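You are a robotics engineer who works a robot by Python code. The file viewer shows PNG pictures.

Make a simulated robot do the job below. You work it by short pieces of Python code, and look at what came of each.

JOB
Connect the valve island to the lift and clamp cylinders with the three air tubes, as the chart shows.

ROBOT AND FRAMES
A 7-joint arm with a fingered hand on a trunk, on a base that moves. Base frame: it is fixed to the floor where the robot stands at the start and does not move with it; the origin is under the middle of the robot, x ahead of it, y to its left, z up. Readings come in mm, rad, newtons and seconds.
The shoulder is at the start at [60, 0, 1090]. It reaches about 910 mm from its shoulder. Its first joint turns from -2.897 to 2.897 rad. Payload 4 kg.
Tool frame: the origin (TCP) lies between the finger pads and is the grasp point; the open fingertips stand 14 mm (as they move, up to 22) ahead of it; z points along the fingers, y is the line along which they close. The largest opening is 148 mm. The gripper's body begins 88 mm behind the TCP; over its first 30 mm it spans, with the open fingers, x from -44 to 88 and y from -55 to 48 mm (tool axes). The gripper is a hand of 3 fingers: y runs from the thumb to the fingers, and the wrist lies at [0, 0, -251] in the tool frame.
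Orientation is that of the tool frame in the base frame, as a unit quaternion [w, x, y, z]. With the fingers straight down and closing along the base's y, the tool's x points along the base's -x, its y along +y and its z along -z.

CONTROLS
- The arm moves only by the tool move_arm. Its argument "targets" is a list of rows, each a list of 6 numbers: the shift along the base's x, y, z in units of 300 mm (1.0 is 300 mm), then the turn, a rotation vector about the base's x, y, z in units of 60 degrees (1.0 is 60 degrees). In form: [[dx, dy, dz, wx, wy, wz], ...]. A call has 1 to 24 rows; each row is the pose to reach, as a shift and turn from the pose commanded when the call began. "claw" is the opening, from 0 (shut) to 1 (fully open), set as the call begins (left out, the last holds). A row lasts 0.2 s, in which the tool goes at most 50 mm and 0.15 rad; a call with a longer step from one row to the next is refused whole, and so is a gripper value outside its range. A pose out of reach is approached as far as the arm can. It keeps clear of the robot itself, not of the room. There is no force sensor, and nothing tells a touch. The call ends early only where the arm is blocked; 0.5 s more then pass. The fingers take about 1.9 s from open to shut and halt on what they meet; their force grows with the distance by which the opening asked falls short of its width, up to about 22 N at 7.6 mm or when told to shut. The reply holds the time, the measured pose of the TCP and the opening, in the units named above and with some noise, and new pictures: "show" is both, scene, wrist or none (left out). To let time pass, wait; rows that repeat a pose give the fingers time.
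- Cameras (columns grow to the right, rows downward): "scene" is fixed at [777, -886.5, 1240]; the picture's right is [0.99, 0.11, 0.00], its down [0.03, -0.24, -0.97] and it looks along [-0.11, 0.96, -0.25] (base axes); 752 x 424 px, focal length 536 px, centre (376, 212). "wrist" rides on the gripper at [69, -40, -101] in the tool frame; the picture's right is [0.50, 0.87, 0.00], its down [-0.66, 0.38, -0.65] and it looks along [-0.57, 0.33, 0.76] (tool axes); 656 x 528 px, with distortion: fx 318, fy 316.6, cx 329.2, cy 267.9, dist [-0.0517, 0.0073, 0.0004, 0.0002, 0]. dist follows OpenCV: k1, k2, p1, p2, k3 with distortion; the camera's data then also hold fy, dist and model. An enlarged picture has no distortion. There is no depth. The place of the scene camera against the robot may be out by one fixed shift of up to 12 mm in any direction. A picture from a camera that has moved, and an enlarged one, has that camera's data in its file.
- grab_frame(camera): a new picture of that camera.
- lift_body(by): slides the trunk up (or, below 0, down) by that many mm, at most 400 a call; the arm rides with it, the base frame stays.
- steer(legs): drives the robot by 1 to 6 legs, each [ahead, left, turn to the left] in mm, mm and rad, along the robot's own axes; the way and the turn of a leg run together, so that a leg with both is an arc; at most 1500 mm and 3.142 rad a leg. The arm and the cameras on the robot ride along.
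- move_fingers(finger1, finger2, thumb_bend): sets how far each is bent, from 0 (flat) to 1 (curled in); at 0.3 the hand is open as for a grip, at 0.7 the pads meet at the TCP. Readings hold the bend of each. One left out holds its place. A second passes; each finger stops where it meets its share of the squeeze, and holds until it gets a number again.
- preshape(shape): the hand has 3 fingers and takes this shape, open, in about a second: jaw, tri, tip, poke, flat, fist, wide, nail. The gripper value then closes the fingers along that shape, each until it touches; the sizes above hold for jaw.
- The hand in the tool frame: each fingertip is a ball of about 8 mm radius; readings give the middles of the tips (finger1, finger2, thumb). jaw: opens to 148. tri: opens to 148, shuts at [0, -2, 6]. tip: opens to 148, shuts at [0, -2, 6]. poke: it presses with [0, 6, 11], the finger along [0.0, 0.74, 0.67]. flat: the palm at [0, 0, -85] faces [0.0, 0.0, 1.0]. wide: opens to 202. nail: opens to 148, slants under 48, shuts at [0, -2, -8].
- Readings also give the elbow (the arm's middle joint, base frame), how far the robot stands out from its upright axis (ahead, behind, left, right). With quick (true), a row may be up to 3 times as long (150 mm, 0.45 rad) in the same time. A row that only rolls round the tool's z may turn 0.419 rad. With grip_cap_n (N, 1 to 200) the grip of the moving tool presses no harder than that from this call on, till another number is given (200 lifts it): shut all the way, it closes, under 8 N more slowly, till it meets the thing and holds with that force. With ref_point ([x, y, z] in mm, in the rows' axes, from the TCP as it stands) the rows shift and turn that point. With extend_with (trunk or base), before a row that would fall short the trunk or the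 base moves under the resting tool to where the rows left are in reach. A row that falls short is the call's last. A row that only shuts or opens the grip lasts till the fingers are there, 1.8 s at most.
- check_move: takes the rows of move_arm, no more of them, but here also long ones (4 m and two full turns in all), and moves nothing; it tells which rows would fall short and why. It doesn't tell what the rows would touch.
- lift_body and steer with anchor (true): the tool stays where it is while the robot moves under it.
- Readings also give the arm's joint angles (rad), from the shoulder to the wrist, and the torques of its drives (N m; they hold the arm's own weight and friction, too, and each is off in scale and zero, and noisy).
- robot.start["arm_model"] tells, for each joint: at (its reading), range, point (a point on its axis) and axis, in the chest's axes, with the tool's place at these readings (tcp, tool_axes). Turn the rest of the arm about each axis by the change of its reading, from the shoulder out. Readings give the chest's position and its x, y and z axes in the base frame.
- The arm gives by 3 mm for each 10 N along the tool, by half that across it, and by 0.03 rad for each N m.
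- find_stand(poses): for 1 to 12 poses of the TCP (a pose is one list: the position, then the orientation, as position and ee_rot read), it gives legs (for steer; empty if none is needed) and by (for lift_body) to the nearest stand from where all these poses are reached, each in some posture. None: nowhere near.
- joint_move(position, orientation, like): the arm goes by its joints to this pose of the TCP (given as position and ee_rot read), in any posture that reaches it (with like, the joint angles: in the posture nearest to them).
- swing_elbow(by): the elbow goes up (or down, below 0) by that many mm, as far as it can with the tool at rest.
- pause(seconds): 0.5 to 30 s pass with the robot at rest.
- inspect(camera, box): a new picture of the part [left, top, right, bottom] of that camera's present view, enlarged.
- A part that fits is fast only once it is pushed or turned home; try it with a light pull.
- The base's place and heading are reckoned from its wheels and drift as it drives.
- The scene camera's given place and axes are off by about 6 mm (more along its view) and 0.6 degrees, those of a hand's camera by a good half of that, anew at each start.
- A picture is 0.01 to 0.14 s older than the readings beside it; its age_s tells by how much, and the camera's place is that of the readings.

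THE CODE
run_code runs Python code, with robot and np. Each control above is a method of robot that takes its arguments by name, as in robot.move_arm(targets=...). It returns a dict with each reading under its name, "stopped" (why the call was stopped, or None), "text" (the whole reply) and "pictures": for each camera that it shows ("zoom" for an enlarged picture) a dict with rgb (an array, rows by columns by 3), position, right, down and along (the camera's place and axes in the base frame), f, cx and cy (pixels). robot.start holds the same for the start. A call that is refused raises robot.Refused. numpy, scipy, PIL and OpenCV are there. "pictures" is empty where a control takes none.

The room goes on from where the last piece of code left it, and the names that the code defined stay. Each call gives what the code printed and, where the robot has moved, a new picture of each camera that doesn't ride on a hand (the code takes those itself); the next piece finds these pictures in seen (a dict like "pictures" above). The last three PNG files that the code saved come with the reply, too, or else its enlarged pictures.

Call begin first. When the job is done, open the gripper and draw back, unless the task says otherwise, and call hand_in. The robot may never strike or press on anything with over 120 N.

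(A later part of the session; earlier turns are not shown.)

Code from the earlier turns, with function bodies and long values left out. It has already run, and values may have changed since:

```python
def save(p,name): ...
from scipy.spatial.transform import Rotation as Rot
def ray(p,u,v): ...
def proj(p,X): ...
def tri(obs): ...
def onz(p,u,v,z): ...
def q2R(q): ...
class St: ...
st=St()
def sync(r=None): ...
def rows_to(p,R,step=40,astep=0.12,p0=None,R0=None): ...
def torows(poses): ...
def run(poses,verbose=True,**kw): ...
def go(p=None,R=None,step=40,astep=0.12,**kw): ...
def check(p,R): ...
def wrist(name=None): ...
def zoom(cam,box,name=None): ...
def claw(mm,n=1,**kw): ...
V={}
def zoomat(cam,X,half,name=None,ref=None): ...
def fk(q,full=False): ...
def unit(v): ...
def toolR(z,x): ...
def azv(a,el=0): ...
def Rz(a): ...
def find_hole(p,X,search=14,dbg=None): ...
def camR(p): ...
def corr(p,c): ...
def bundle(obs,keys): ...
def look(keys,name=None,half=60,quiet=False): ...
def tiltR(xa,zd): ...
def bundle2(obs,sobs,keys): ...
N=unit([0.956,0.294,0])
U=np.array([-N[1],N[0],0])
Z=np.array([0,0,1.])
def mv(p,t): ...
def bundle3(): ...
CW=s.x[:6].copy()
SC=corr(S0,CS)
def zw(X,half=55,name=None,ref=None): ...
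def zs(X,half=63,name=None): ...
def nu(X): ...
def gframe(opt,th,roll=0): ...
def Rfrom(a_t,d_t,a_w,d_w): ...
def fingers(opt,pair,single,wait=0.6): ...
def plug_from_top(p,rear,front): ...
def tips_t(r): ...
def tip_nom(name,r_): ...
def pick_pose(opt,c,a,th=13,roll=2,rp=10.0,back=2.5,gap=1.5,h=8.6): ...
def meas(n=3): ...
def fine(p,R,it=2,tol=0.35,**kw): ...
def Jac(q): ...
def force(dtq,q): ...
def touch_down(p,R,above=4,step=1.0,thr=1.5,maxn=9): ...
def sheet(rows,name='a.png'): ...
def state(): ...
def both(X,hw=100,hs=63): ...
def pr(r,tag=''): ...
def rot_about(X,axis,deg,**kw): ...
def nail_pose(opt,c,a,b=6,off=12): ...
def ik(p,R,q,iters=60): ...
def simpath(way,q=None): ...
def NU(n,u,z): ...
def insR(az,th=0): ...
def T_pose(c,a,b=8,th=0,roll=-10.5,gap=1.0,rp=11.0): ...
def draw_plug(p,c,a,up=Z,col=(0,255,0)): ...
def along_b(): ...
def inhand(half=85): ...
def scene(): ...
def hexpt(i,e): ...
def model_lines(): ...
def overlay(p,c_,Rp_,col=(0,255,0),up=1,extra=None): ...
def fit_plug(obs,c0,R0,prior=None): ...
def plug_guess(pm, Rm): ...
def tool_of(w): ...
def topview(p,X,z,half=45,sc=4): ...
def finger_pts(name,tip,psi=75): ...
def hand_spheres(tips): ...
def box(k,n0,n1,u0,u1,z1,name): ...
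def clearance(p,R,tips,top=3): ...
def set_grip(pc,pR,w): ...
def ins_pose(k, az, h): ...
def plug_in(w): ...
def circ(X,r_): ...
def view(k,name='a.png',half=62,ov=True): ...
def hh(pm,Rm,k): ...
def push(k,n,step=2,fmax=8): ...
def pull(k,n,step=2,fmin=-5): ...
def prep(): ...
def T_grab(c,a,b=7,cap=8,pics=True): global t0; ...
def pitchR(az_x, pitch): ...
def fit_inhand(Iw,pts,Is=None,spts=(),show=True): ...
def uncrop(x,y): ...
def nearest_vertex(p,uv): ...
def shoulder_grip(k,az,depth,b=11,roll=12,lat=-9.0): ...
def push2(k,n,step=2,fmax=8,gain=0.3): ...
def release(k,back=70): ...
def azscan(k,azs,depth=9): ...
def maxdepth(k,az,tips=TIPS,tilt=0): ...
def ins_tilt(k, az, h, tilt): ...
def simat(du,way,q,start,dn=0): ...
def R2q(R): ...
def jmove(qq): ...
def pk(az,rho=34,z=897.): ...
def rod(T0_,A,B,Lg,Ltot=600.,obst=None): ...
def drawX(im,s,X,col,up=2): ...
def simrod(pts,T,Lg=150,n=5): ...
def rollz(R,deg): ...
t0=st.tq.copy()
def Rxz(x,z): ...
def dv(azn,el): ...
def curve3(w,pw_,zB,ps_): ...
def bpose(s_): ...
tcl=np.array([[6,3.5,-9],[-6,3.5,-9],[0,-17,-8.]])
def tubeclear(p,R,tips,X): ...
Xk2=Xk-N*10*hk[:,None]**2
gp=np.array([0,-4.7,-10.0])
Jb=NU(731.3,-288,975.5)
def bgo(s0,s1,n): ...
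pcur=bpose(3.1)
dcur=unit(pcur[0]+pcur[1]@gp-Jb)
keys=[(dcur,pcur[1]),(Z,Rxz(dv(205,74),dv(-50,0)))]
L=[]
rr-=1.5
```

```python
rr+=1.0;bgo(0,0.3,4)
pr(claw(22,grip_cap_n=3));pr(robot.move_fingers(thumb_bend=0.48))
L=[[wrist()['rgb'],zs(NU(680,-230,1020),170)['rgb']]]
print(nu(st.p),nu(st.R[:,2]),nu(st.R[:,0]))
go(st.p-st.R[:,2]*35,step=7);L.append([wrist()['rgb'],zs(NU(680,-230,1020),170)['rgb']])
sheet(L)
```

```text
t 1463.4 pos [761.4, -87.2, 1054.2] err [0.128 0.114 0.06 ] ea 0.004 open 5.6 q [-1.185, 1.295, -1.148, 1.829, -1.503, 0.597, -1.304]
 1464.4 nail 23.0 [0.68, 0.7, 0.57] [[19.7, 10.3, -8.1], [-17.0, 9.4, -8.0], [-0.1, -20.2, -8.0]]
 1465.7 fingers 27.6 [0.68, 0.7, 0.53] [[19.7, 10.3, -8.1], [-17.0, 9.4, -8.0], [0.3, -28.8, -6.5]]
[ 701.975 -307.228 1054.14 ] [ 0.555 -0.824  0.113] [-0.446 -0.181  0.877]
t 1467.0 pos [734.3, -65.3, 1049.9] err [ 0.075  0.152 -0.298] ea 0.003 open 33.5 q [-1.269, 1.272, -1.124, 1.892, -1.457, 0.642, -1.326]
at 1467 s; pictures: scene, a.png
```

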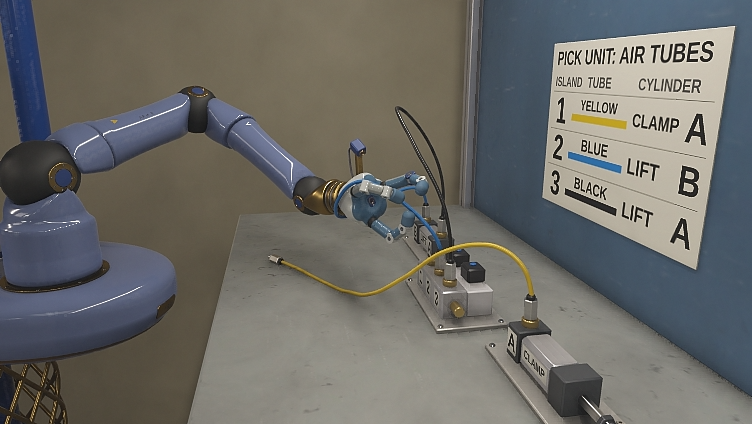

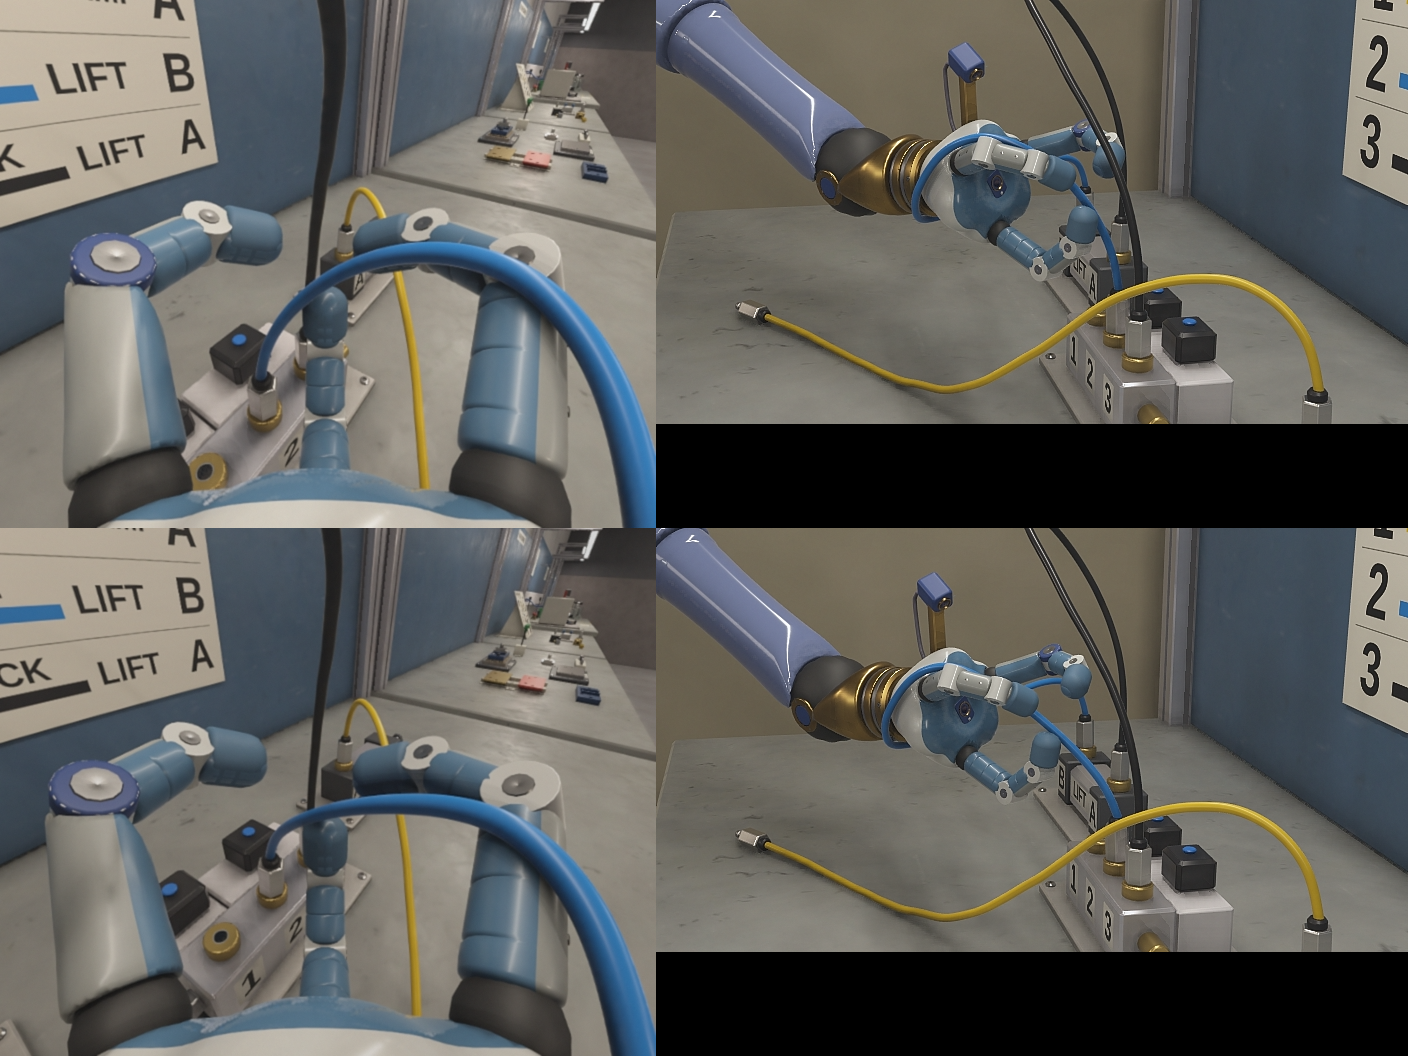

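```python
go(st.p+st.R[:,2]*15,step=7,verbose=False)
pr(robot.move_fingers(finger1=0.5));pr(robot.move_fingers(finger1=0.3))
L=[[wrist()['rgb'],zs(NU(680,-230,1020),170)['rgb']]]
Rn=rollz(st.R,35);pn=st.p-Z*15+N*5+U*10;meas(1)
print(clearance(pn,Rn,st.tips),tubeclear(pn,Rn,st.tips,Xk2));simpath([(pn,Rn)])
go(pn,Rn,step=7,astep=0.07);L.append([wrist()['rgb'],zs(NU(680,-230,1020),170)['rgb']])
sheet(L)
```

```text
1469.3 fingers 39.4 [0.62, 0.69, 0.44] [[24.9, 14.1, -4.8], [-17.1, 10.3, -7.7], [-0.2, -33.5, -5.9]]
 1470.6 fingers 47.5 [0.56, 0.69, 0.43] [[32.4, 18.7, -2.4], [-17.1, 10.3, -7.7], [0.1, -34.8, -5.1]]
[(16.7, 'port2', 'finger2.0'), (32.2, 'port1', 'finger2.2'), (38.5, 'manif', 'finger2.2')] (56, 'thumb_b.0')
[ 748.  -64. 1037.] [-1.24  1.33 -1.13  1.83 -1.4   0.62 -0.75] err 0.0 elbow [ 283.  199. 1155.]
t 1473.3 pos [747.7, -63.8, 1037.5] err [ 0.044 -0.007  0.613] ea 0.004 open 53.4 q [-1.246, 1.346, -1.138, 1.829, -1.384, 0.606, -0.747]
at 1473 s; pictures: scene, a.png
```

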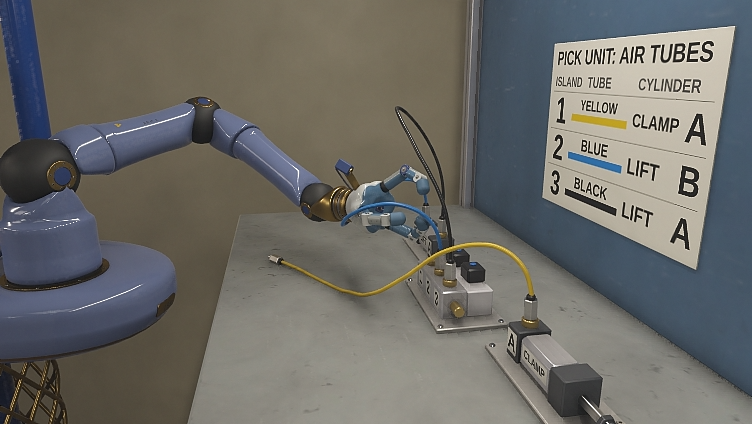

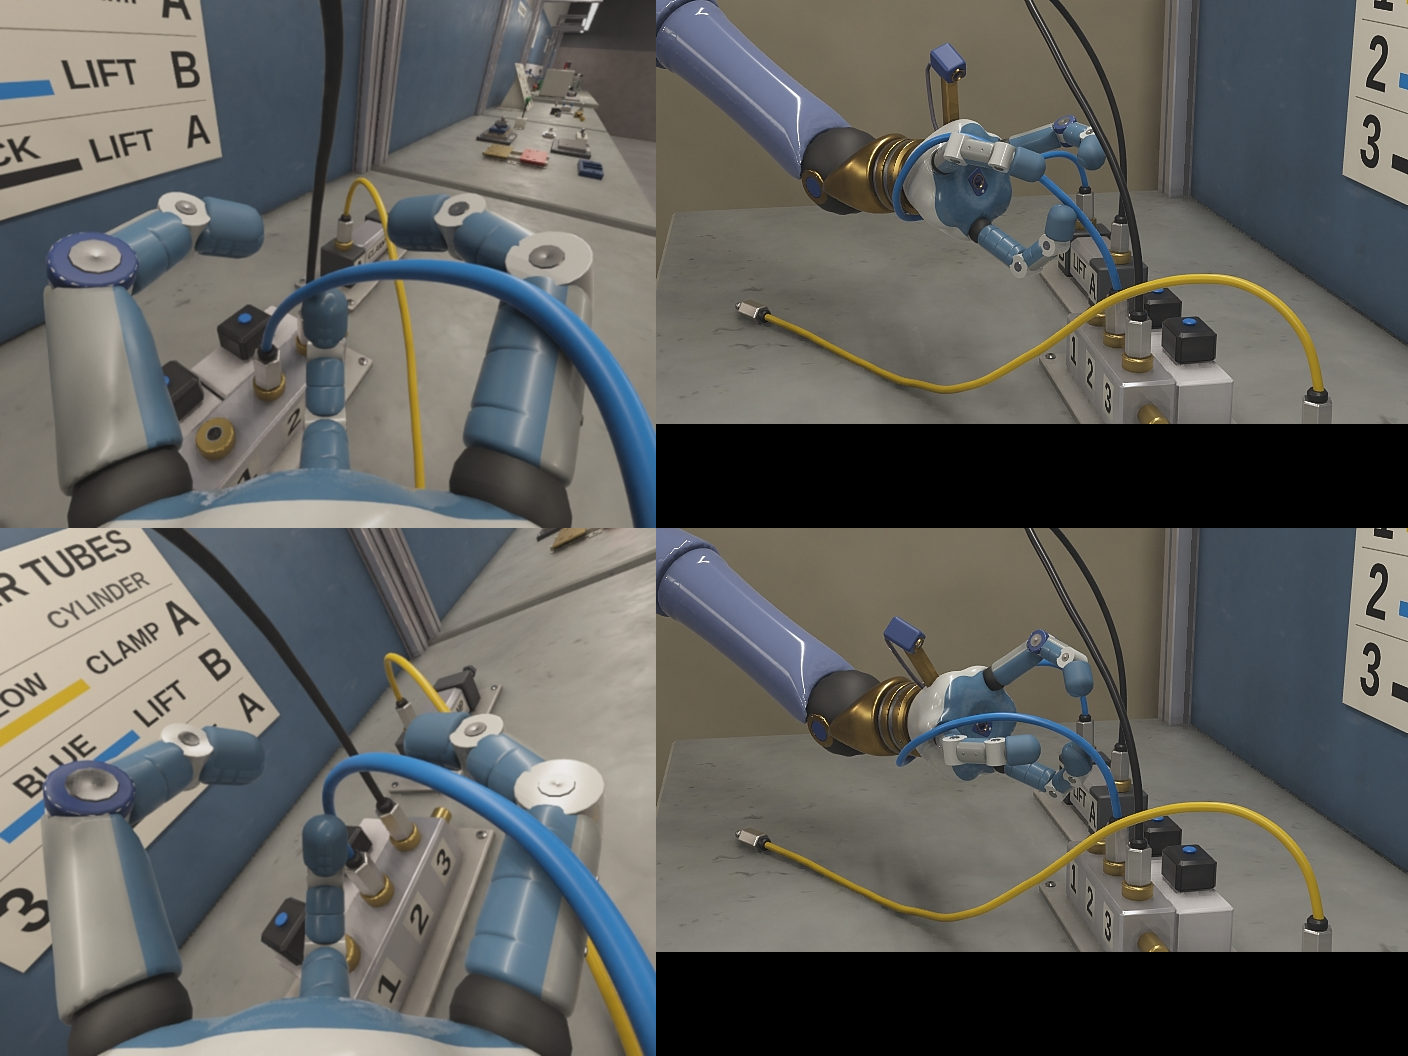

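```python
meas(1)
z0=st.R[:,2];ax=unit(np.cross(z0,-Z));Rq=lambda d:Rot.from_rotvec(ax*np.radians(d)).as_matrix()@st.R
W2=[(st.p-z0*45-Z*5,Rq(15)),(st.p-z0*85-Z*5,Rq(40))]
for p_,R_ in W2: print(nu(p_).round(),clearance(p_,R_,st.tips,2),tubeclear(p_,R_,st.tips,Xk2))
simpath(W2);L=[]
for p_,R_ in W2:
    go(p_,R_,step=7,astep=0.05);L.append([wrist()['rgb'],zs(NU(660,-200,1030),190)['rgb']])
sheet(L)
```

```text
[ 671. -244. 1027.] [(59.7, 'manif', 'finger2.1'), (61.6, 'port1', 'finger2.1')] (90, 'thumb_b.2')
[ 649. -211. 1022.] [(87.6, 'port2', 'thumb_b.0'), (93.0, 'manif', 'finger2.1')] (81, 'cam')
[ 713.  -36. 1027.] [-1.32  1.08 -1.06  1.92 -1.29  0.54 -1.  ] err 0.0 elbow [ 251.  184. 1236.]
[ 682.  -11. 1022.] [-1.15  0.63 -0.79  1.91 -0.96  0.59 -1.6 ] err 0.0 elbow [ 257.   86. 1350.]
t 1475.6 pos [714.4, -34.4, 1027.0] err [1.518 1.285 0.182] ea 0.008 open 59.0 q [-1.321, 1.077, -1.065, 1.929, -1.3, 0.539, -0.993]
t 1478.0 pos [683.1, -10.8, 1022.0] err [ 1.129 -0.099 -0.313] ea 0.010 open 64.7 q [-1.15, 0.62, -0.789, 1.911, -0.979, 0.588, -1.593]
at 1478 s; pictures: scene, a.png
```

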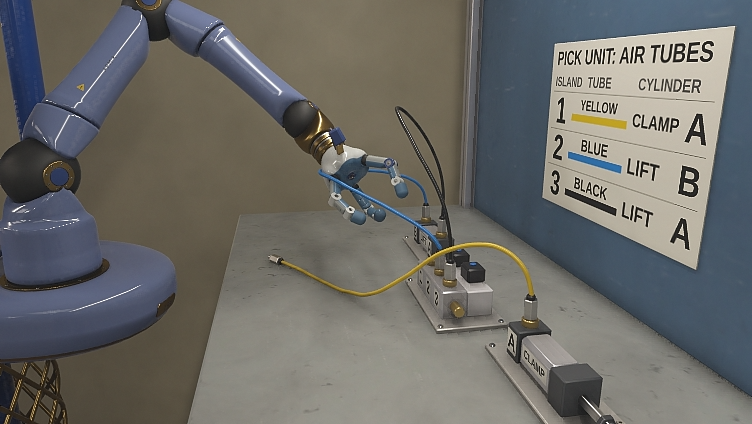

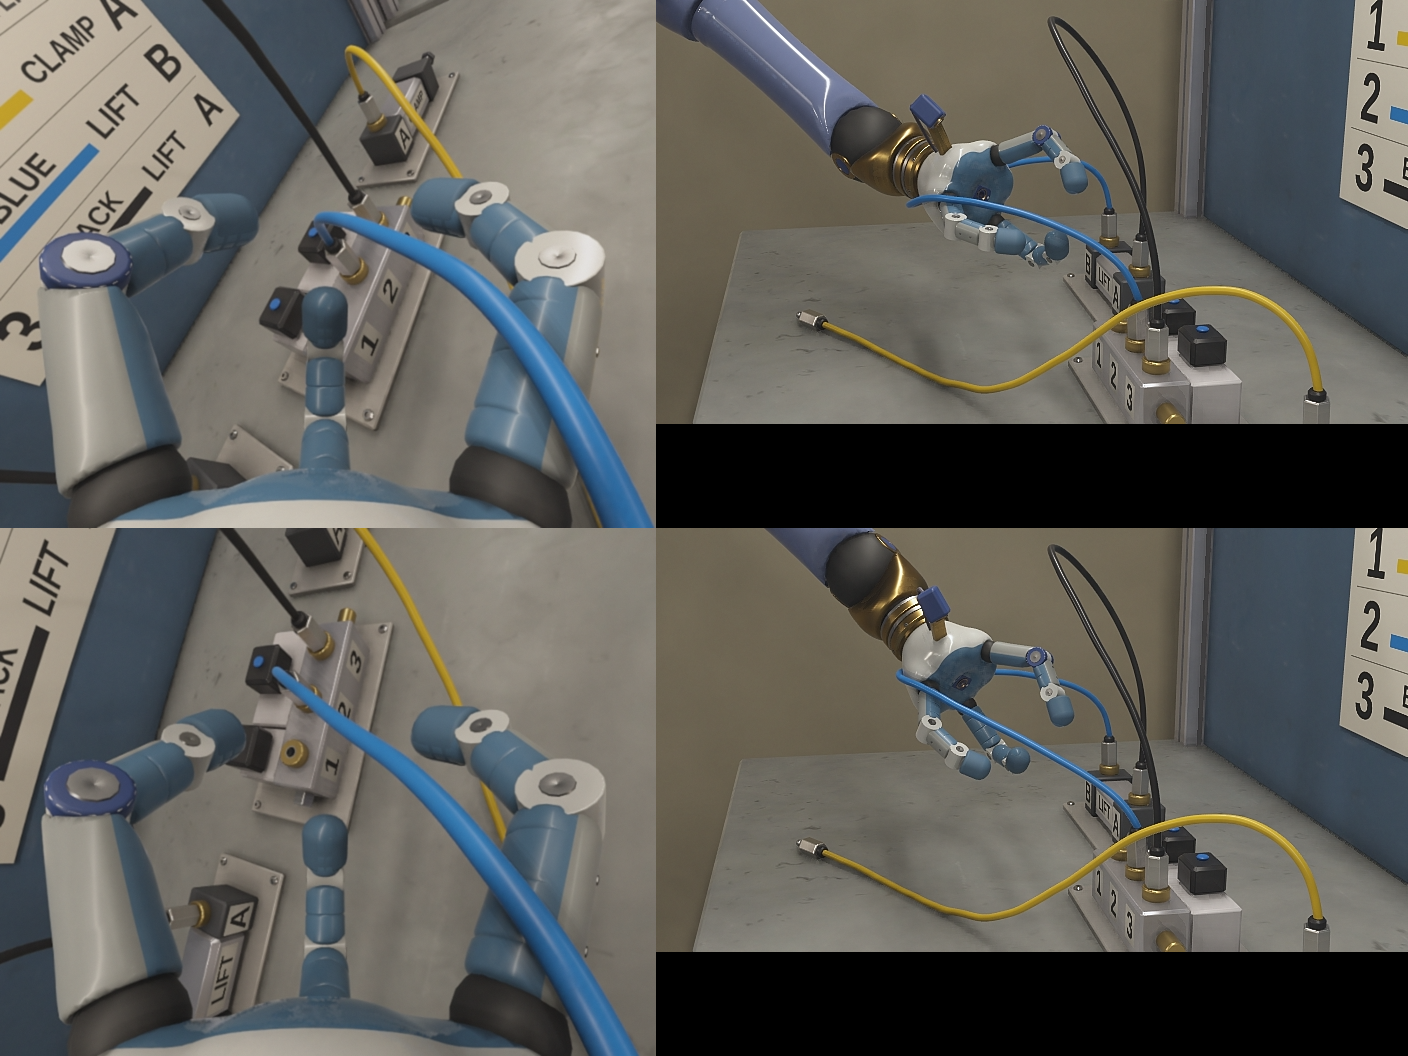

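```python
B=st.p-st.R[:,2]*100;print(nu(B),nu(st.R[:,2]),nu(st.R[:,0]))
go(st.p+N*30-U*10-Z*12,step=8,verbose=False);meas(1);print(tubeclear(st.p,st.R,st.tips,Xk2),clearance(st.p,st.R,st.tips,2))
L=[[wrist()['rgb'],zs(NU(660,-200,1030),190)['rgb']]]
B=st.p-st.R[:,2]*100
z0=st.R[:,2];ax=unit(np.cross(z0,-Z));Rn=Rot.from_rotvec(ax*np.radians(32)).as_matrix()@st.R;pn=B+Rn[:,2]*100+Z*5
print(nu(pn),nu(Rn[:,2]),tubeclear(pn,Rn,st.tips,Xk2),clearance(pn,Rn,st.tips,2));simpath([(pn,Rn)])
go(pn,Rn,step=7,astep=0.05)
robot.preshape(shape='flat');robot.pause(seconds=1.5);meas(1);print(st.tips)
L.append([wrist()['rgb'],zs(NU(660,-200,1030),190)['rgb']]);sheet(L)
```

```text
[ 602.136 -141.549 1077.553] [ 0.466 -0.691 -0.552] [-0.6   -0.705  0.377]
(68, 'cam') [(50.3, 'port2', 'thumb_b.0'), (63.7, 'manif', 'finger2.1')]
[ 655.272 -185.903  979.534] [ 0.231 -0.344 -0.91 ] (58, 'wrist') [(53.2, 'manif', 'thumb_b.0'), (55.2, 'port1', 'thumb_b.0')]
[681.  15. 980.] [-0.55  0.55 -0.23  1.64 -0.36  0.78 -2.33] err 0.0 elbow [ 325.   -2. 1360.]
t 1482.8 pos [680.9, 15.1, 979.7] err [-0.069  0.177  0.166] ea 0.008 open 65.1 q [-0.559, 0.545, -0.239, 1.644, -0.356, 0.77, -2.33]
[[ 13.4  12.   14.7]
 [-14.4   8.3  13.7]
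 [  0.6  33.1 -11. ]]
at 1486 s; pictures: scene, a.png
```

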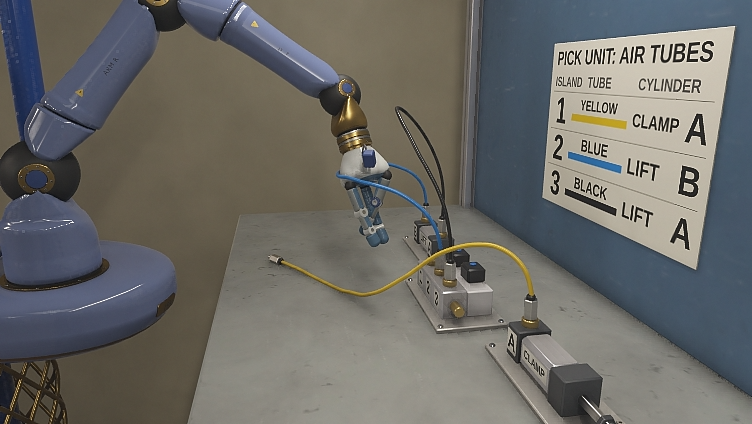

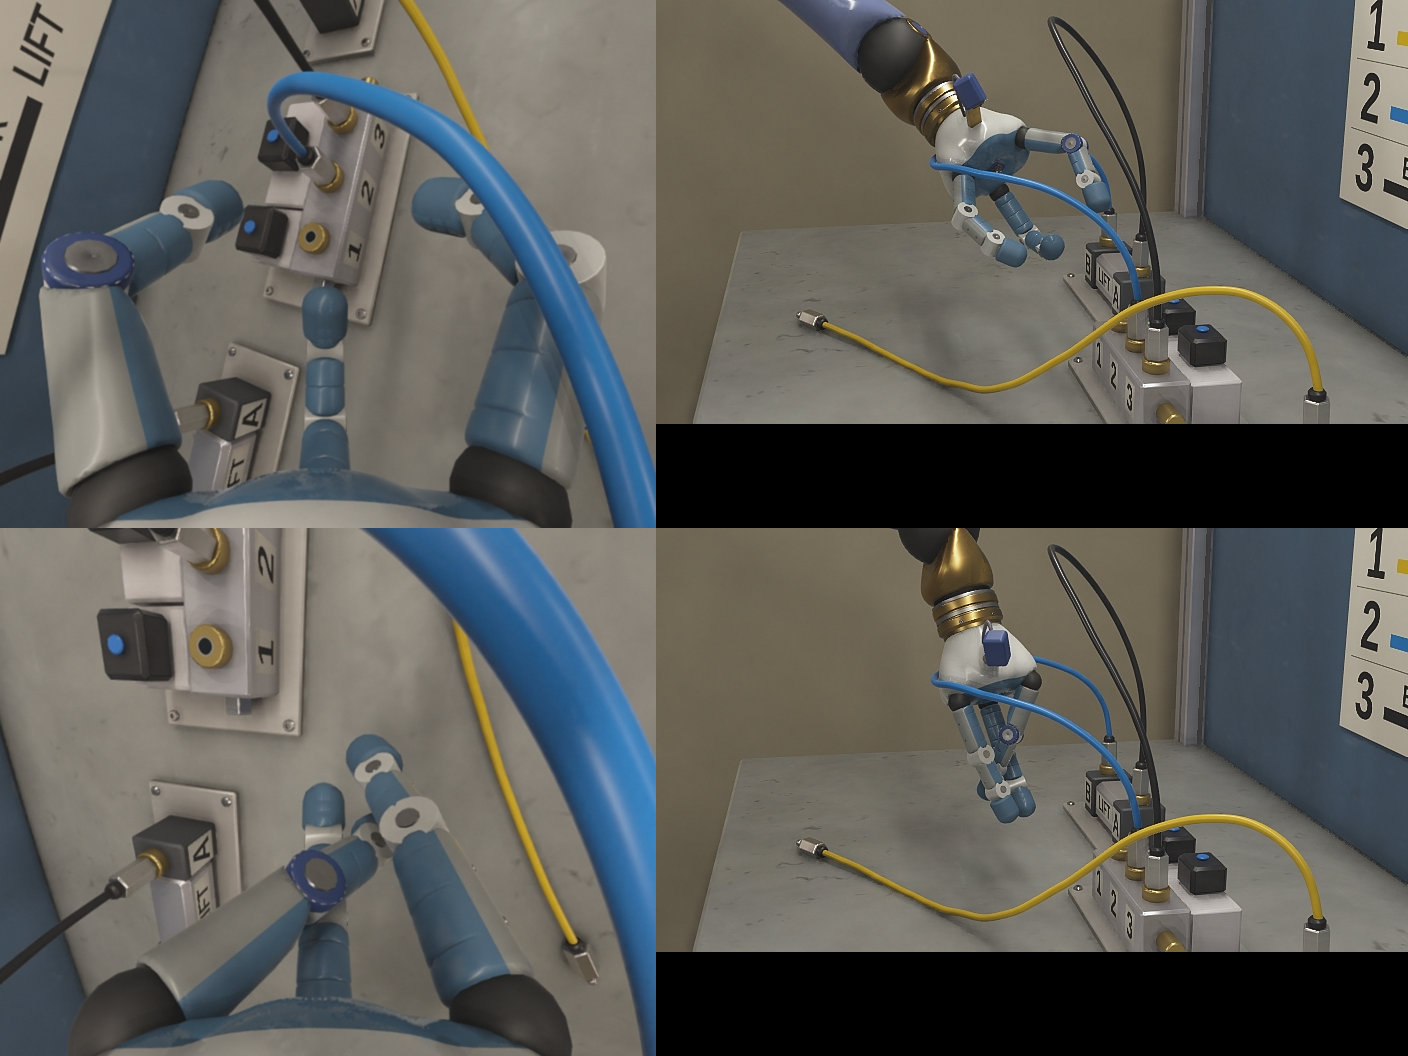

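```python
Rn=Rxz(dv(165,-5),dv(-15,-82));pn=NU(655,-122,985)
W2=[(pn,Rn),(pn+Z*50+U*8,Rn),(pn+Z*100+U*20-N*5,Rn),(pn+Z*150+U*25-N*20,Rn)]
tfl=np.array([[13,10,14],[-14,9,14],[0,-10,0.]])
for p_,R_ in W2: print(tubeclear(p_,R_,tfl,Xk2))
simpath(W2);L=[]
for p_,R_ in W2[:2]:
    go(p_,R_,step=7,astep=0.07);L.append([wrist()['rgb'],zs(NU(660,-200,1050),190)['rgb']])
sheet(L)
```

```text
(30, 'wrist')
(30, 'wrist')
(38, 'palm')
(53, 'finger2.2')
[662.  76. 985.] [-0.55  0.62 -0.3   1.43  0.18  1.03 -1.39] err 0.0 elbow [ 342.    4. 1345.]
[ 660.   84. 1035.] [-0.56  0.58 -0.31  1.35  0.16  1.16 -1.36] err 0.0 elbow [ 331.    1. 1355.]
[ 651.   94. 1085.] [-0.59  0.54 -0.32  1.26  0.14  1.29 -1.33] err 0.0 elbow [ 319.   -1. 1364.]
[ 635.   94. 1135.] [-0.6   0.48 -0.32  1.2   0.12  1.41 -1.31] err 0.0 elbow [ 304.   -8. 1375.]
t 1490.1 pos [661.1, 76.0, 986.4] err [-0.825  0.076  1.4  ] ea 0.005 open 0.0 q [-0.56, 0.618, -0.321, 1.435, 0.183, 1.033, -1.391]
t 1492.1 pos [660.3, 82.4, 1034.9] err [ 0.727 -1.17  -0.1  ] ea 0.005 open 0.0 q [-0.59, 0.578, -0.353, 1.351, 0.178, 1.162, -1.375]
at 1492 s; pictures: scene, a.png
```

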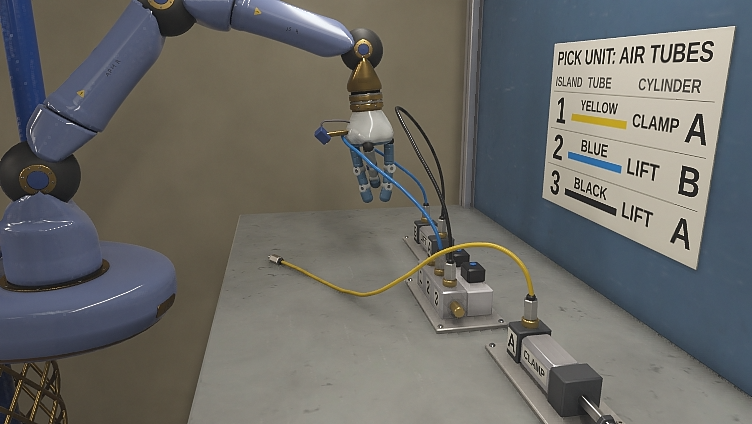

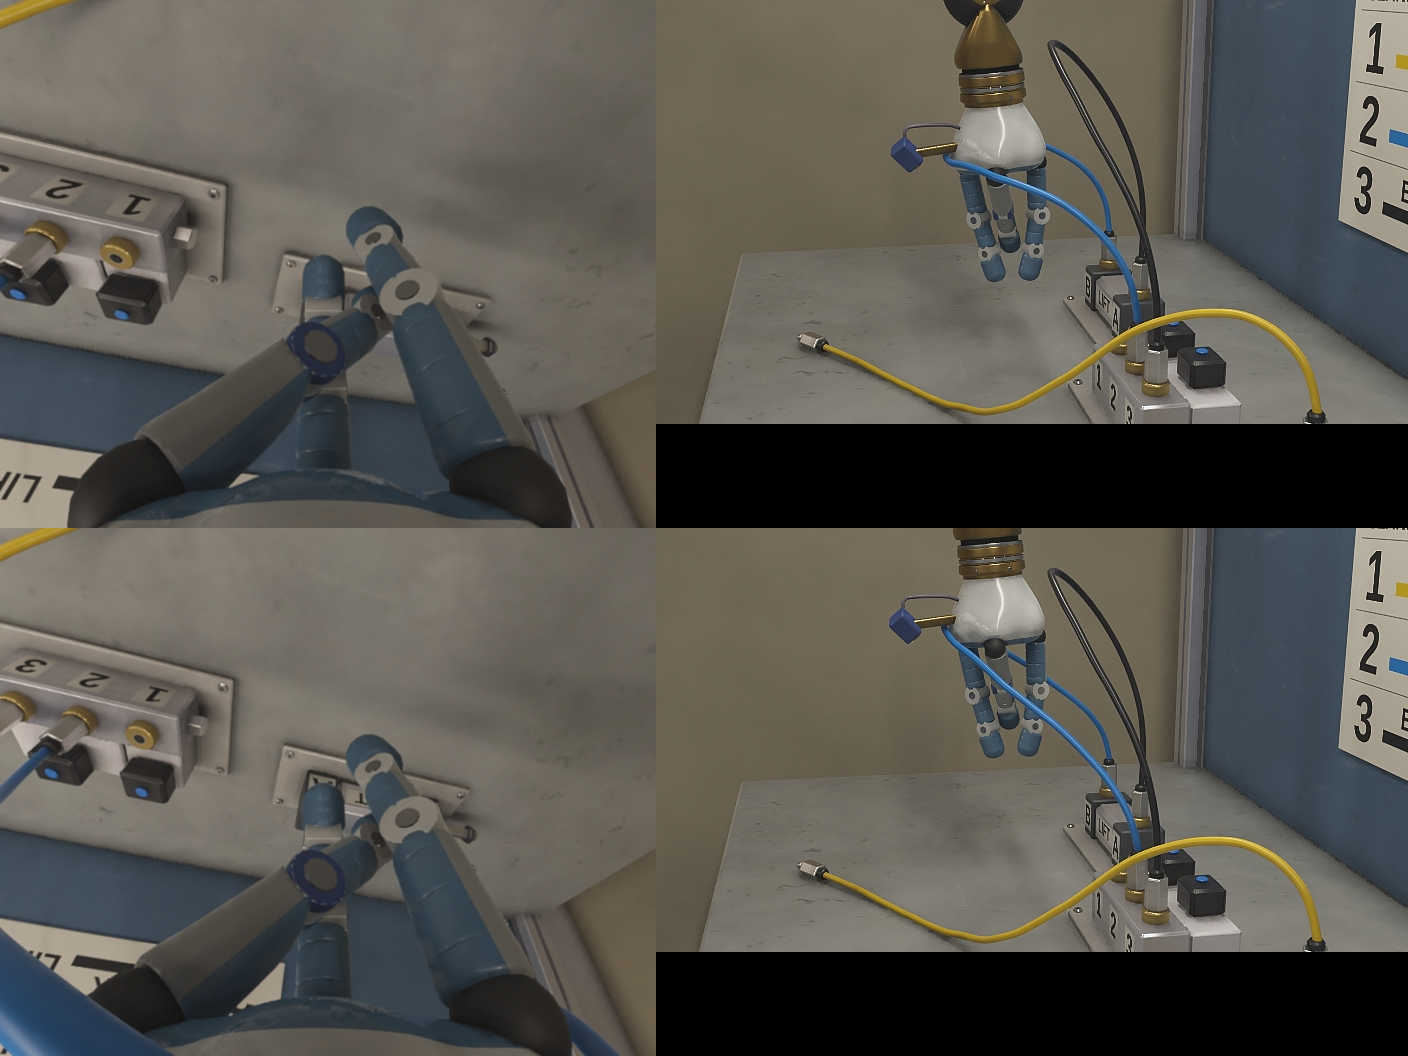

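```python
B=st.p-st.R[:,2]*100;print(nu(B))
go(st.p-Z*25+N*8,step=7,verbose=False)
L=[[wrist()['rgb'],zs(NU(660,-200,1050),150)['rgb']]]
B=st.p-st.R[:,2]*100
Rn=Rxz(dv(185,-30),dv(-8,-58));pn=B+Rn[:,2]*100+U*10
for h in (0,30,60,90,120): print(h,tubeclear(pn+Z*h,Rn,tfl,Xk2))
simpath([(pn,Rn),(pn+Z*100,Rn)])
go(pn,Rn,step=7,astep=0.06);go(pn+Z*25,step=5)
L.append([wrist()['rgb'],zs(NU(660,-200,1050),150)['rgb']]);sheet(L)
```

```text
[ 646.581 -111.745 1134.619]
0 (37, 'finger2.1')
30 (29, 'finger2.1')
60 (19, 'finger2.1')
90 (11, 'thumb_b.2')
120 (-4, 'thumb_b.1')
[ 706.  103. 1024.] [-0.66  0.47 -0.34  1.68  0.05  0.5  -1.56] err 0.0 elbow [ 297.   -1. 1376.]
[ 706.  103. 1124.] [-0.68  0.37 -0.36  1.5   0.02  0.77 -1.56] err 0.0 elbow [ 274.  -17. 1392.]
t 1495.6 pos [704.4, 102.9, 1023.2] err [-1.653  0.11  -0.435] ea 0.005 open 0.0 q [-0.66, 0.464, -0.328, 1.676, 0.028, 0.503, -1.545]
t 1497.1 pos [705.4, 103.3, 1048.1] err [-0.653  0.51  -0.535] ea 0.007 open 0.0 q [-0.658, 0.436, -0.33, 1.637, 0.017, 0.569, -1.541]
at 1497 s; pictures: scene, a.png
```

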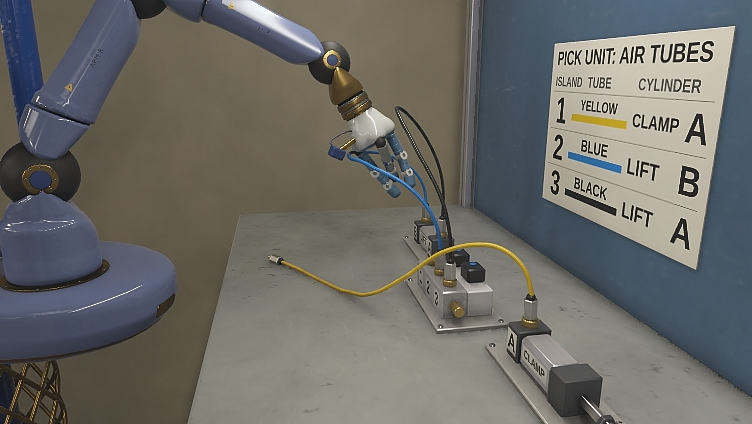

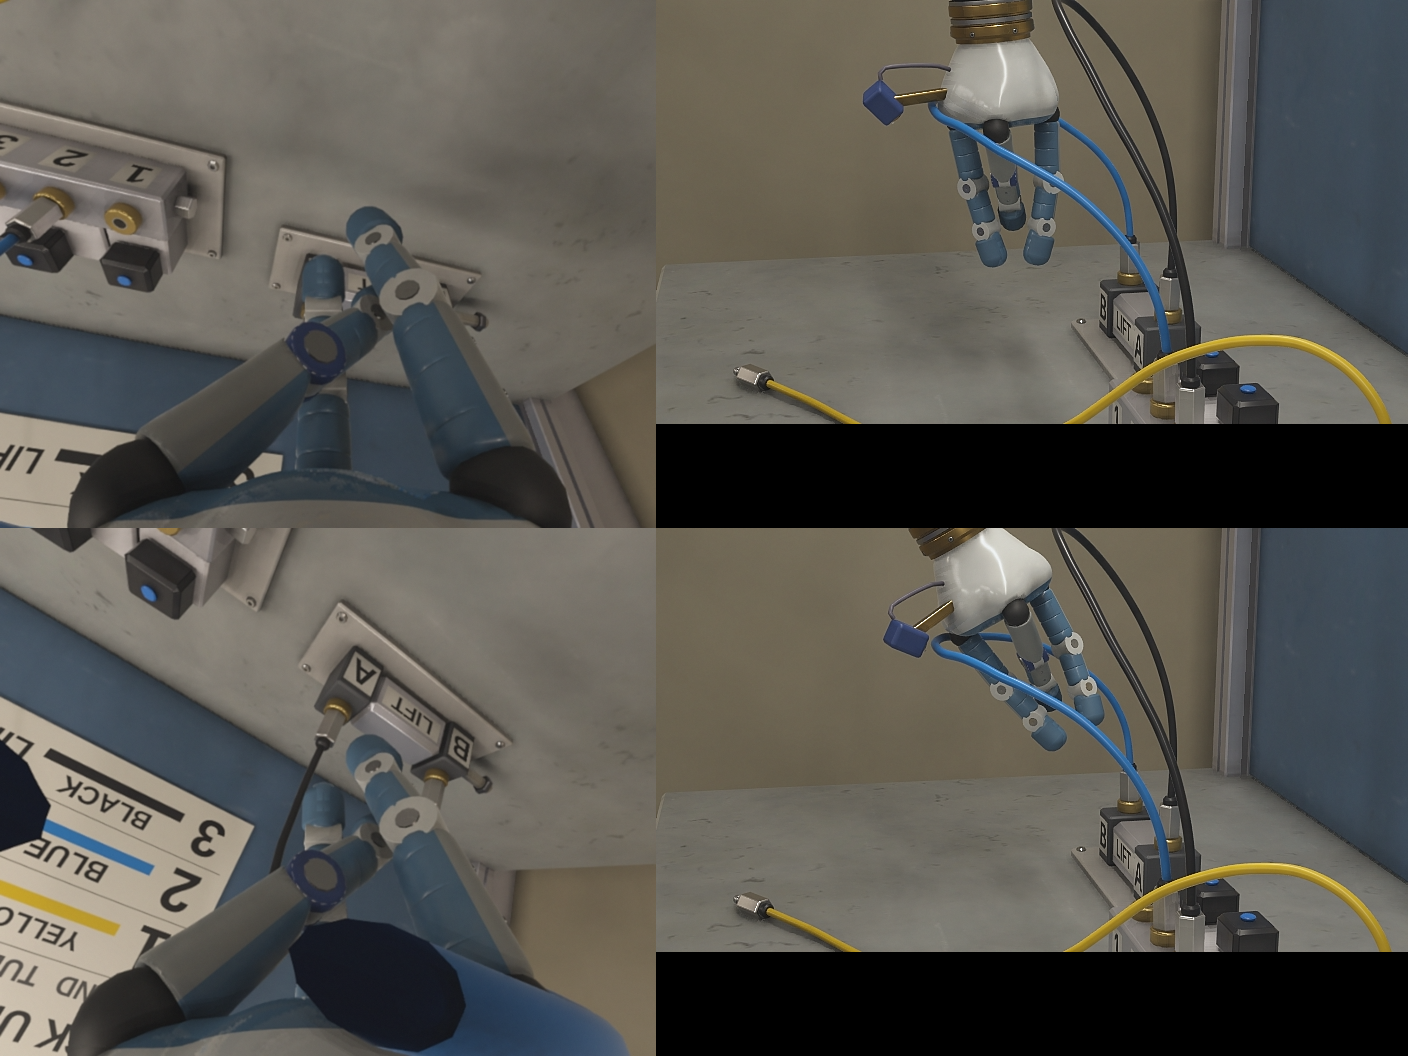

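```python
L=[]
go(st.p+Z*40+U*12,step=6);L.append([zs(NU(660,-200,1090),150)['rgb']])
go(st.p+Z*45+U*18,step=6);L.append([zs(NU(660,-200,1090),150)['rgb']])
print(nu(st.p),tubeclear(st.p,st.R,tfl,Xk2));sheet([[L[0][0],L[1][0]]])
```

```text
t 1498.9 pos [702.0, 114.4, 1088.7] err [-0.525  0.14   0.065] ea 0.007 open 0.0 q [-0.684, 0.401, -0.335, 1.557, -0.01, 0.684, -1.508]
t 1501.3 pos [697.7, 132.7, 1134.4] err [0.466 1.235 0.765] ea 0.005 open 0.0 q [-0.738, 0.386, -0.367, 1.443, -0.016, 0.82, -1.484]
[ 705.076  -79.292 1133.635] (15, 'thumb_b.2')
at 1501 s; pictures: scene, a.png
```

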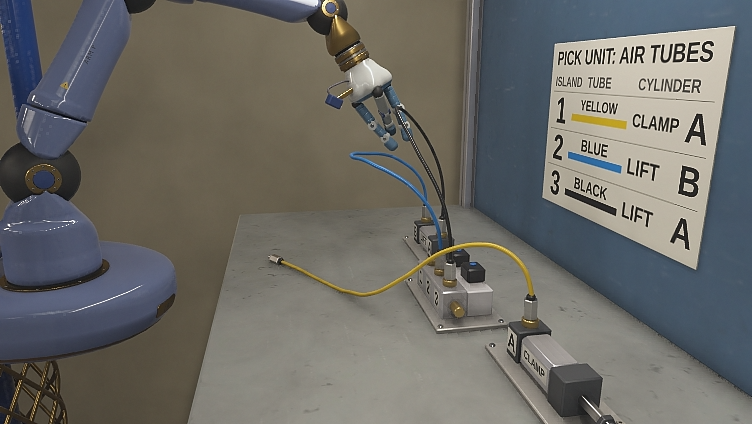

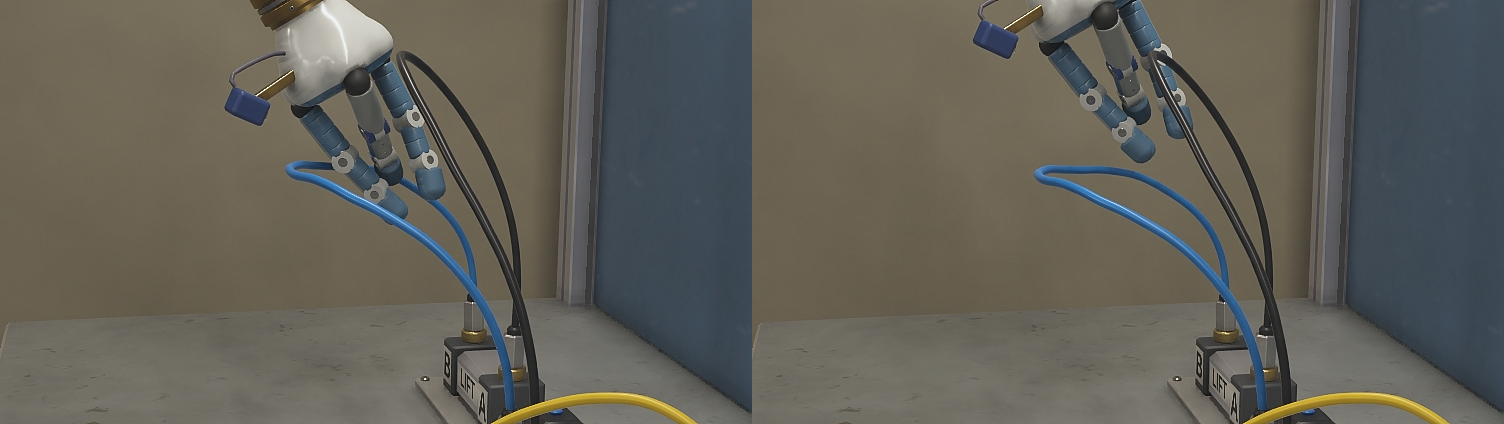

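```python
go(st.p+Z*35-N*30,step=10,verbose=False);go(NU(500,-90,1170),step=20)
W2=[(NU(450,-100,1120),tiltR(190,-Z)),(NU(450,-100,1080),tiltR(80,-Z)),(NU(450,-80,1050),tiltR(-20,-Z)),(NU(455,-55,1000),tiltR(325,-Z))]
simpath(W2)
for p_,R_ in W2: go(p_,R_,step=25,astep=0.13)
prep()
cF=onz(SC,275,260,888)+[3,-1.5,0]
fine(cF+[0,0,56]+azv(325)*14,tiltR(325,-Z),step=20)
w=corr(wrist(),CW);V['y1']=zw(cF,50,None,w);sheet([[w['rgb'],V['y1']['rgb']]]);print(st.r['elbow'])
```

```text
t 1505.0 pos [503.7, 61.1, 1170.3] err [-0.666  0.151  0.3  ] ea 0.006 open 0.0 q [-0.932, -0.271, -0.298, 2.061, -0.415, 0.888, -1.11]
[ 460.   37. 1120.] [-0.92 -0.05 -0.48  1.9  -0.02  1.28 -1.3 ] err 0.0 elbow [ 170. -100. 1429.]
[ 460.   37. 1080.] [-0.87 -0.01 -0.45  2.   -0.01  1.15  0.6 ] err 0.0 elbow [ 177.  -91. 1428.]
[ 454.   56. 1050.] [-0.91  0.03 -0.44  2.05  0.02  1.06  2.38] err 0.0 elbow [ 185.  -78. 1427.]
[ 451.   81. 1000.] [-0.95  0.14 -0.43  2.11  0.07  0.91  2.65] err 0.0 elbow [ 205.  -48. 1420.]
t 1506.4 pos [458.6, 37.1, 1120.9] err [-0.915  0.407  0.9  ] ea 0.004 open 0.0 q [-0.899, -0.044, -0.461, 1.899, -0.023, 1.281, -1.299]
t 1509.8 pos [459.1, 37.3, 1080.3] err [-0.415  0.607  0.3  ] ea 0.002 open 0.0 q [-0.803, -0.009, -0.382, 1.993, -0.003, 1.161, 0.6]
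t 1513.0 pos [454.5, 57.2, 1050.6] err [0.864 1.39  0.6  ] ea 0.007 open 0.0 q [-0.794, 0.03, -0.325, 2.047, 0.012, 1.065, 2.388]
t 1514.0 pos [450.9, 82.4, 1000.9] err [-0.166  1.225  0.9  ] ea 0.004 open 0.0 q [-0.939, 0.136, -0.422, 2.105, 0.07, 0.911, 2.658]
 1518.2 nail 8.3 [0.73, 0.73, 0.61] [[10.4, 5.9, -7.6], [-9.9, 6.3, -8.2], [0.1, -12.0, -8.9]]
 1521.9 fingers 28.3 [0.73, 0.73, 0.44] [[10.4, 5.9, -7.6], [-10.7, 6.6, -8.0], [0.3, -36.0, -2.6]]
fine [472.2  83.9 944.2] err [-0.307 -0.239  0.2  ] rot err [ 0.109 -0.034 -0.022] q [-0.873, 0.297, -0.403, 2.105, 0.169, 0.768, 2.545]
[239.9, -11.7, 1405.4]
at 1527 s; pictures: scene, a.png
```

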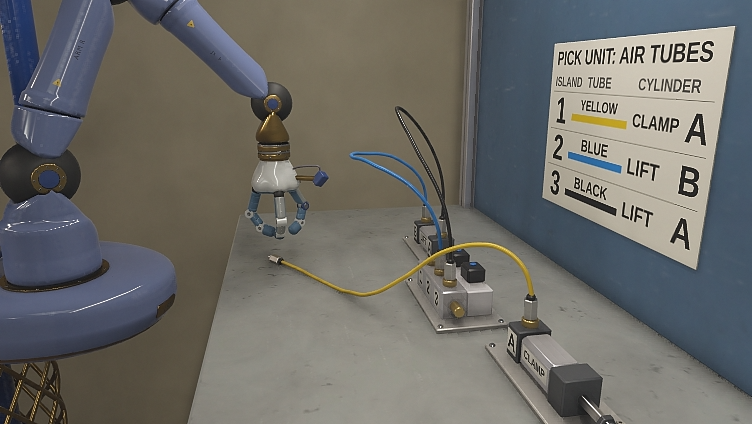

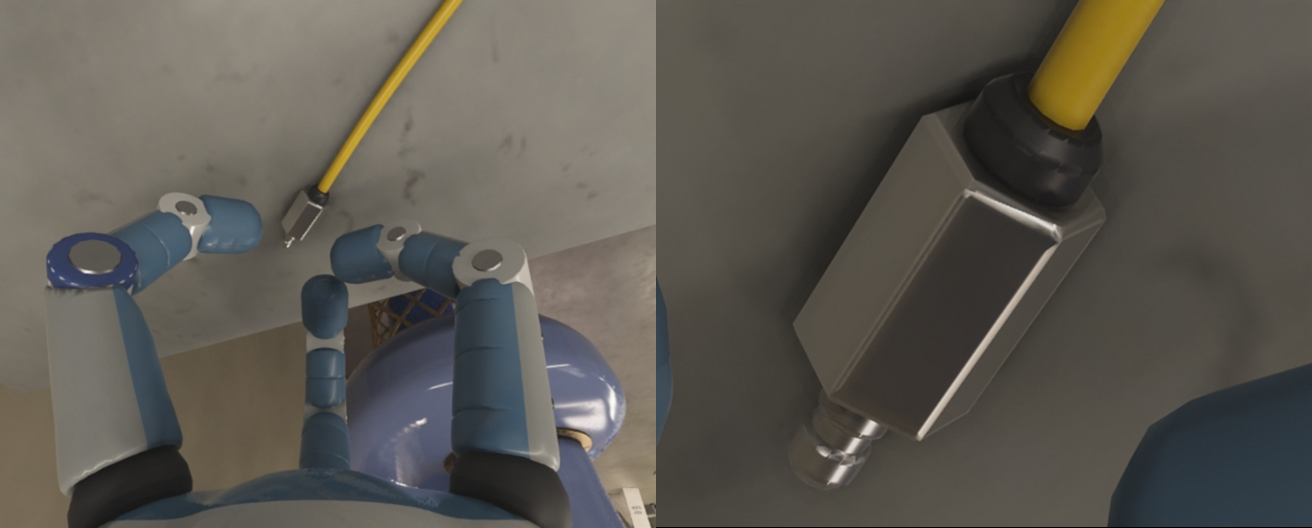

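```python
c,a=plug_from_top(V['y1'],[(970-656,184),(1063-656,229)],[(831-656,396),(920-656,442)]);print(nu(c))
def T_grab2(c,a,b=4,cap=8,gap=1.2):
    global t0
    pp,Rp=T_pose(c,a,b=b,roll=-7,gap=gap)
    go(pp+[0,0,28],Rp,verbose=False,step=20)
    fine(pp+[0,0,18],Rp,step=15,it=3,tol=0.7)
    off=st.p-(pp+[0,0,18]);print('off',off)
    go(st.p-[0,0,14],step=5,verbose=False);pm,Rm=meas(3);e=pp+[0,0,4]-pm;print('e',e)
    if np.linalg.norm(e[:2])>1: go(st.p+np.clip(e,-2,2)*0.7,verbose=False)
    go(st.p-[0,0,1],verbose=False);pm,Rm=meas(2);t0=st.tq.copy()
    for i in range(7):
        go(st.p-[0,0,1],verbose=False);pm,Rm=meas(2);F=force(st.tq-t0,st.r['joint angles'])
        if F[2]>1.2: break
    pm,Rm=meas(3);print('touch',pm-pp,F,'b',(c-pm-Rm@[0,0,-7.7])@a)
    return pp,Rp
pp,Rp=T_grab2(c,a,b=4.0);sheet([both(c)])
```

```text
plug c [460.997  95.292 888.   ] az 143.3 len 25.5 w 8.8 9.2
[468.641 -44.426 888.   ]
fine [458.    86.   897.95] err [-0.115  1.281 -0.878] rot err [-0.03   0.268  0.122] q [-0.803, 0.312, -0.33, 2.278, 0.337, 0.483, 2.409]
off [ 0.116 -0.115 -1.374]
e [ 0.815 -0.481  1.228]
touch [ 0.685  1.781 -0.428] [-0.13   0.394  1.571] b 3.5144414104345416
at 1544 s; pictures: scene, a.png
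```

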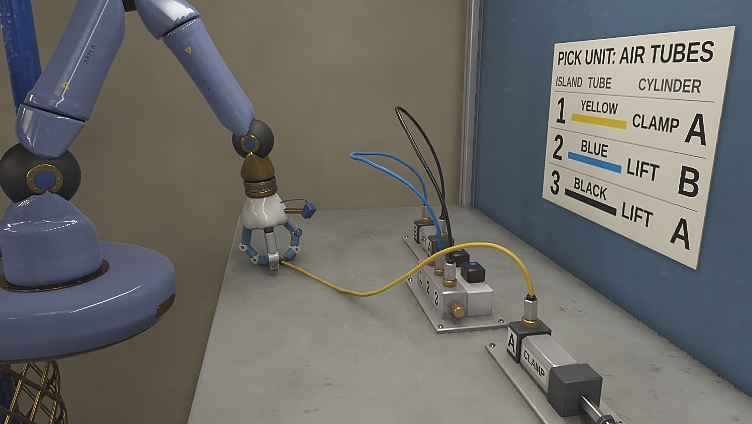

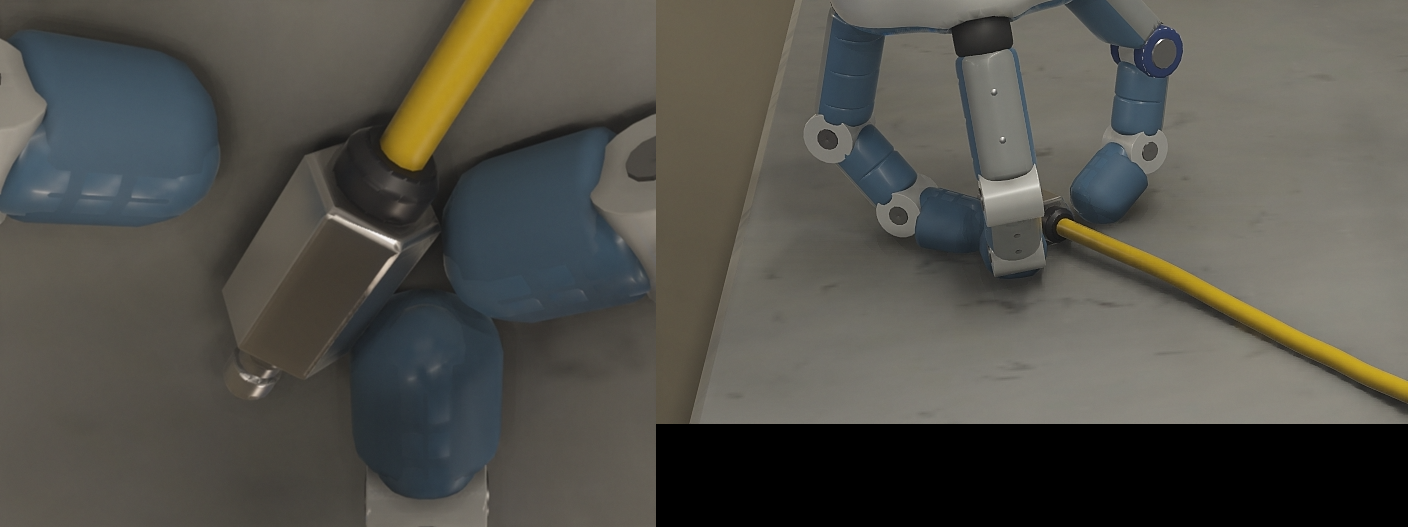

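```python
go(st.p+[0,0,2.5],verbose=False);go(st.p-a*2.0,verbose=False);go(st.p-[0,0,2.5],verbose=False);pm,Rm=meas(3);print('b',(c-pm-Rm@[0,0,-7.7])@a)
L=[both(c)]
pr(claw(8,grip_cap_n=2));state()
piv=st.p+st.R@np.array([0,5.5,-7.7]);sw=Rp@gframe('T',0,-7)[1]
rot_about(piv,np.cross(-sw,Z),-6.5,astep=0.04);state()
pr(claw(8,grip_cap_n=8));state()
go(st.p+[0,0,12],step=8,verbose=False)
pr(claw(0,grip_cap_n=14));pr(claw(0,grip_cap_n=200));state();L.append(both(c+[0,0,9]));sheet(L)
```

```text
b 5.650569677574317
 1547.8 nail 18.3 [0.73, 0.73, 0.55] [[10.4, 5.9, -7.6], [-11.2, 6.5, -7.6], [-1.2, -23.3, -7.3]]
[460.   84.3 880.6] F [ 0.38  -0.028  0.726] [0.73, 0.73, 0.54] [[9.3, 5.7, -8.7], [-8.7, 5.8, -8.6], [0.1, -23.4, -8.3]] [8.5, 8.5, 11.6]
[459.85  83.3  879.2 ] F [ 1.103  0.847 -0.205] [0.73, 0.73, 0.54] [[9.3, 5.7, -8.7], [-8.7, 5.8, -8.6], [0.1, -23.4, -8.3]] [7.8, 7.7, 7.9]
 1551.6 nail 15.9 [0.75, 0.75, 0.54] [[6.8, 5.7, -9.7], [-6.3, 5.4, -10.2], [0.1, -23.4, -8.3]]
[459.75  83.3  879.  ] F [ 0.632  0.81  -0.702] [0.75, 0.74, 0.55] [[7.5, 5.0, -9.2], [-7.4, 5.4, -9.6], [-0.0, -22.7, -8.2]] [8.2, 8.5, 7.5]
 1553.9 nail 11.8 [0.75, 0.74, 0.56] [[7.1, 4.1, -9.0], [-7.4, 4.7, -8.9], [-0.5, -20.6, -8.6]]
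 1554.5 nail 10.2 [0.75, 0.75, 0.56] [[5.6, 4.0, -8.9], [-6.6, 5.5, -8.1], [0.3, -21.5, -7.2]]
[459.5  84.4 891.2] F [-0.13   0.322 -1.461] [0.75, 0.75, 0.56] [[5.6, 4.0, -8.9], [-6.6, 5.5, -8.1], [0.3, -21.5, -7.2]] [20.1, 19.2, 18.6]
at 1556 s; pictures: scene, a.png
```

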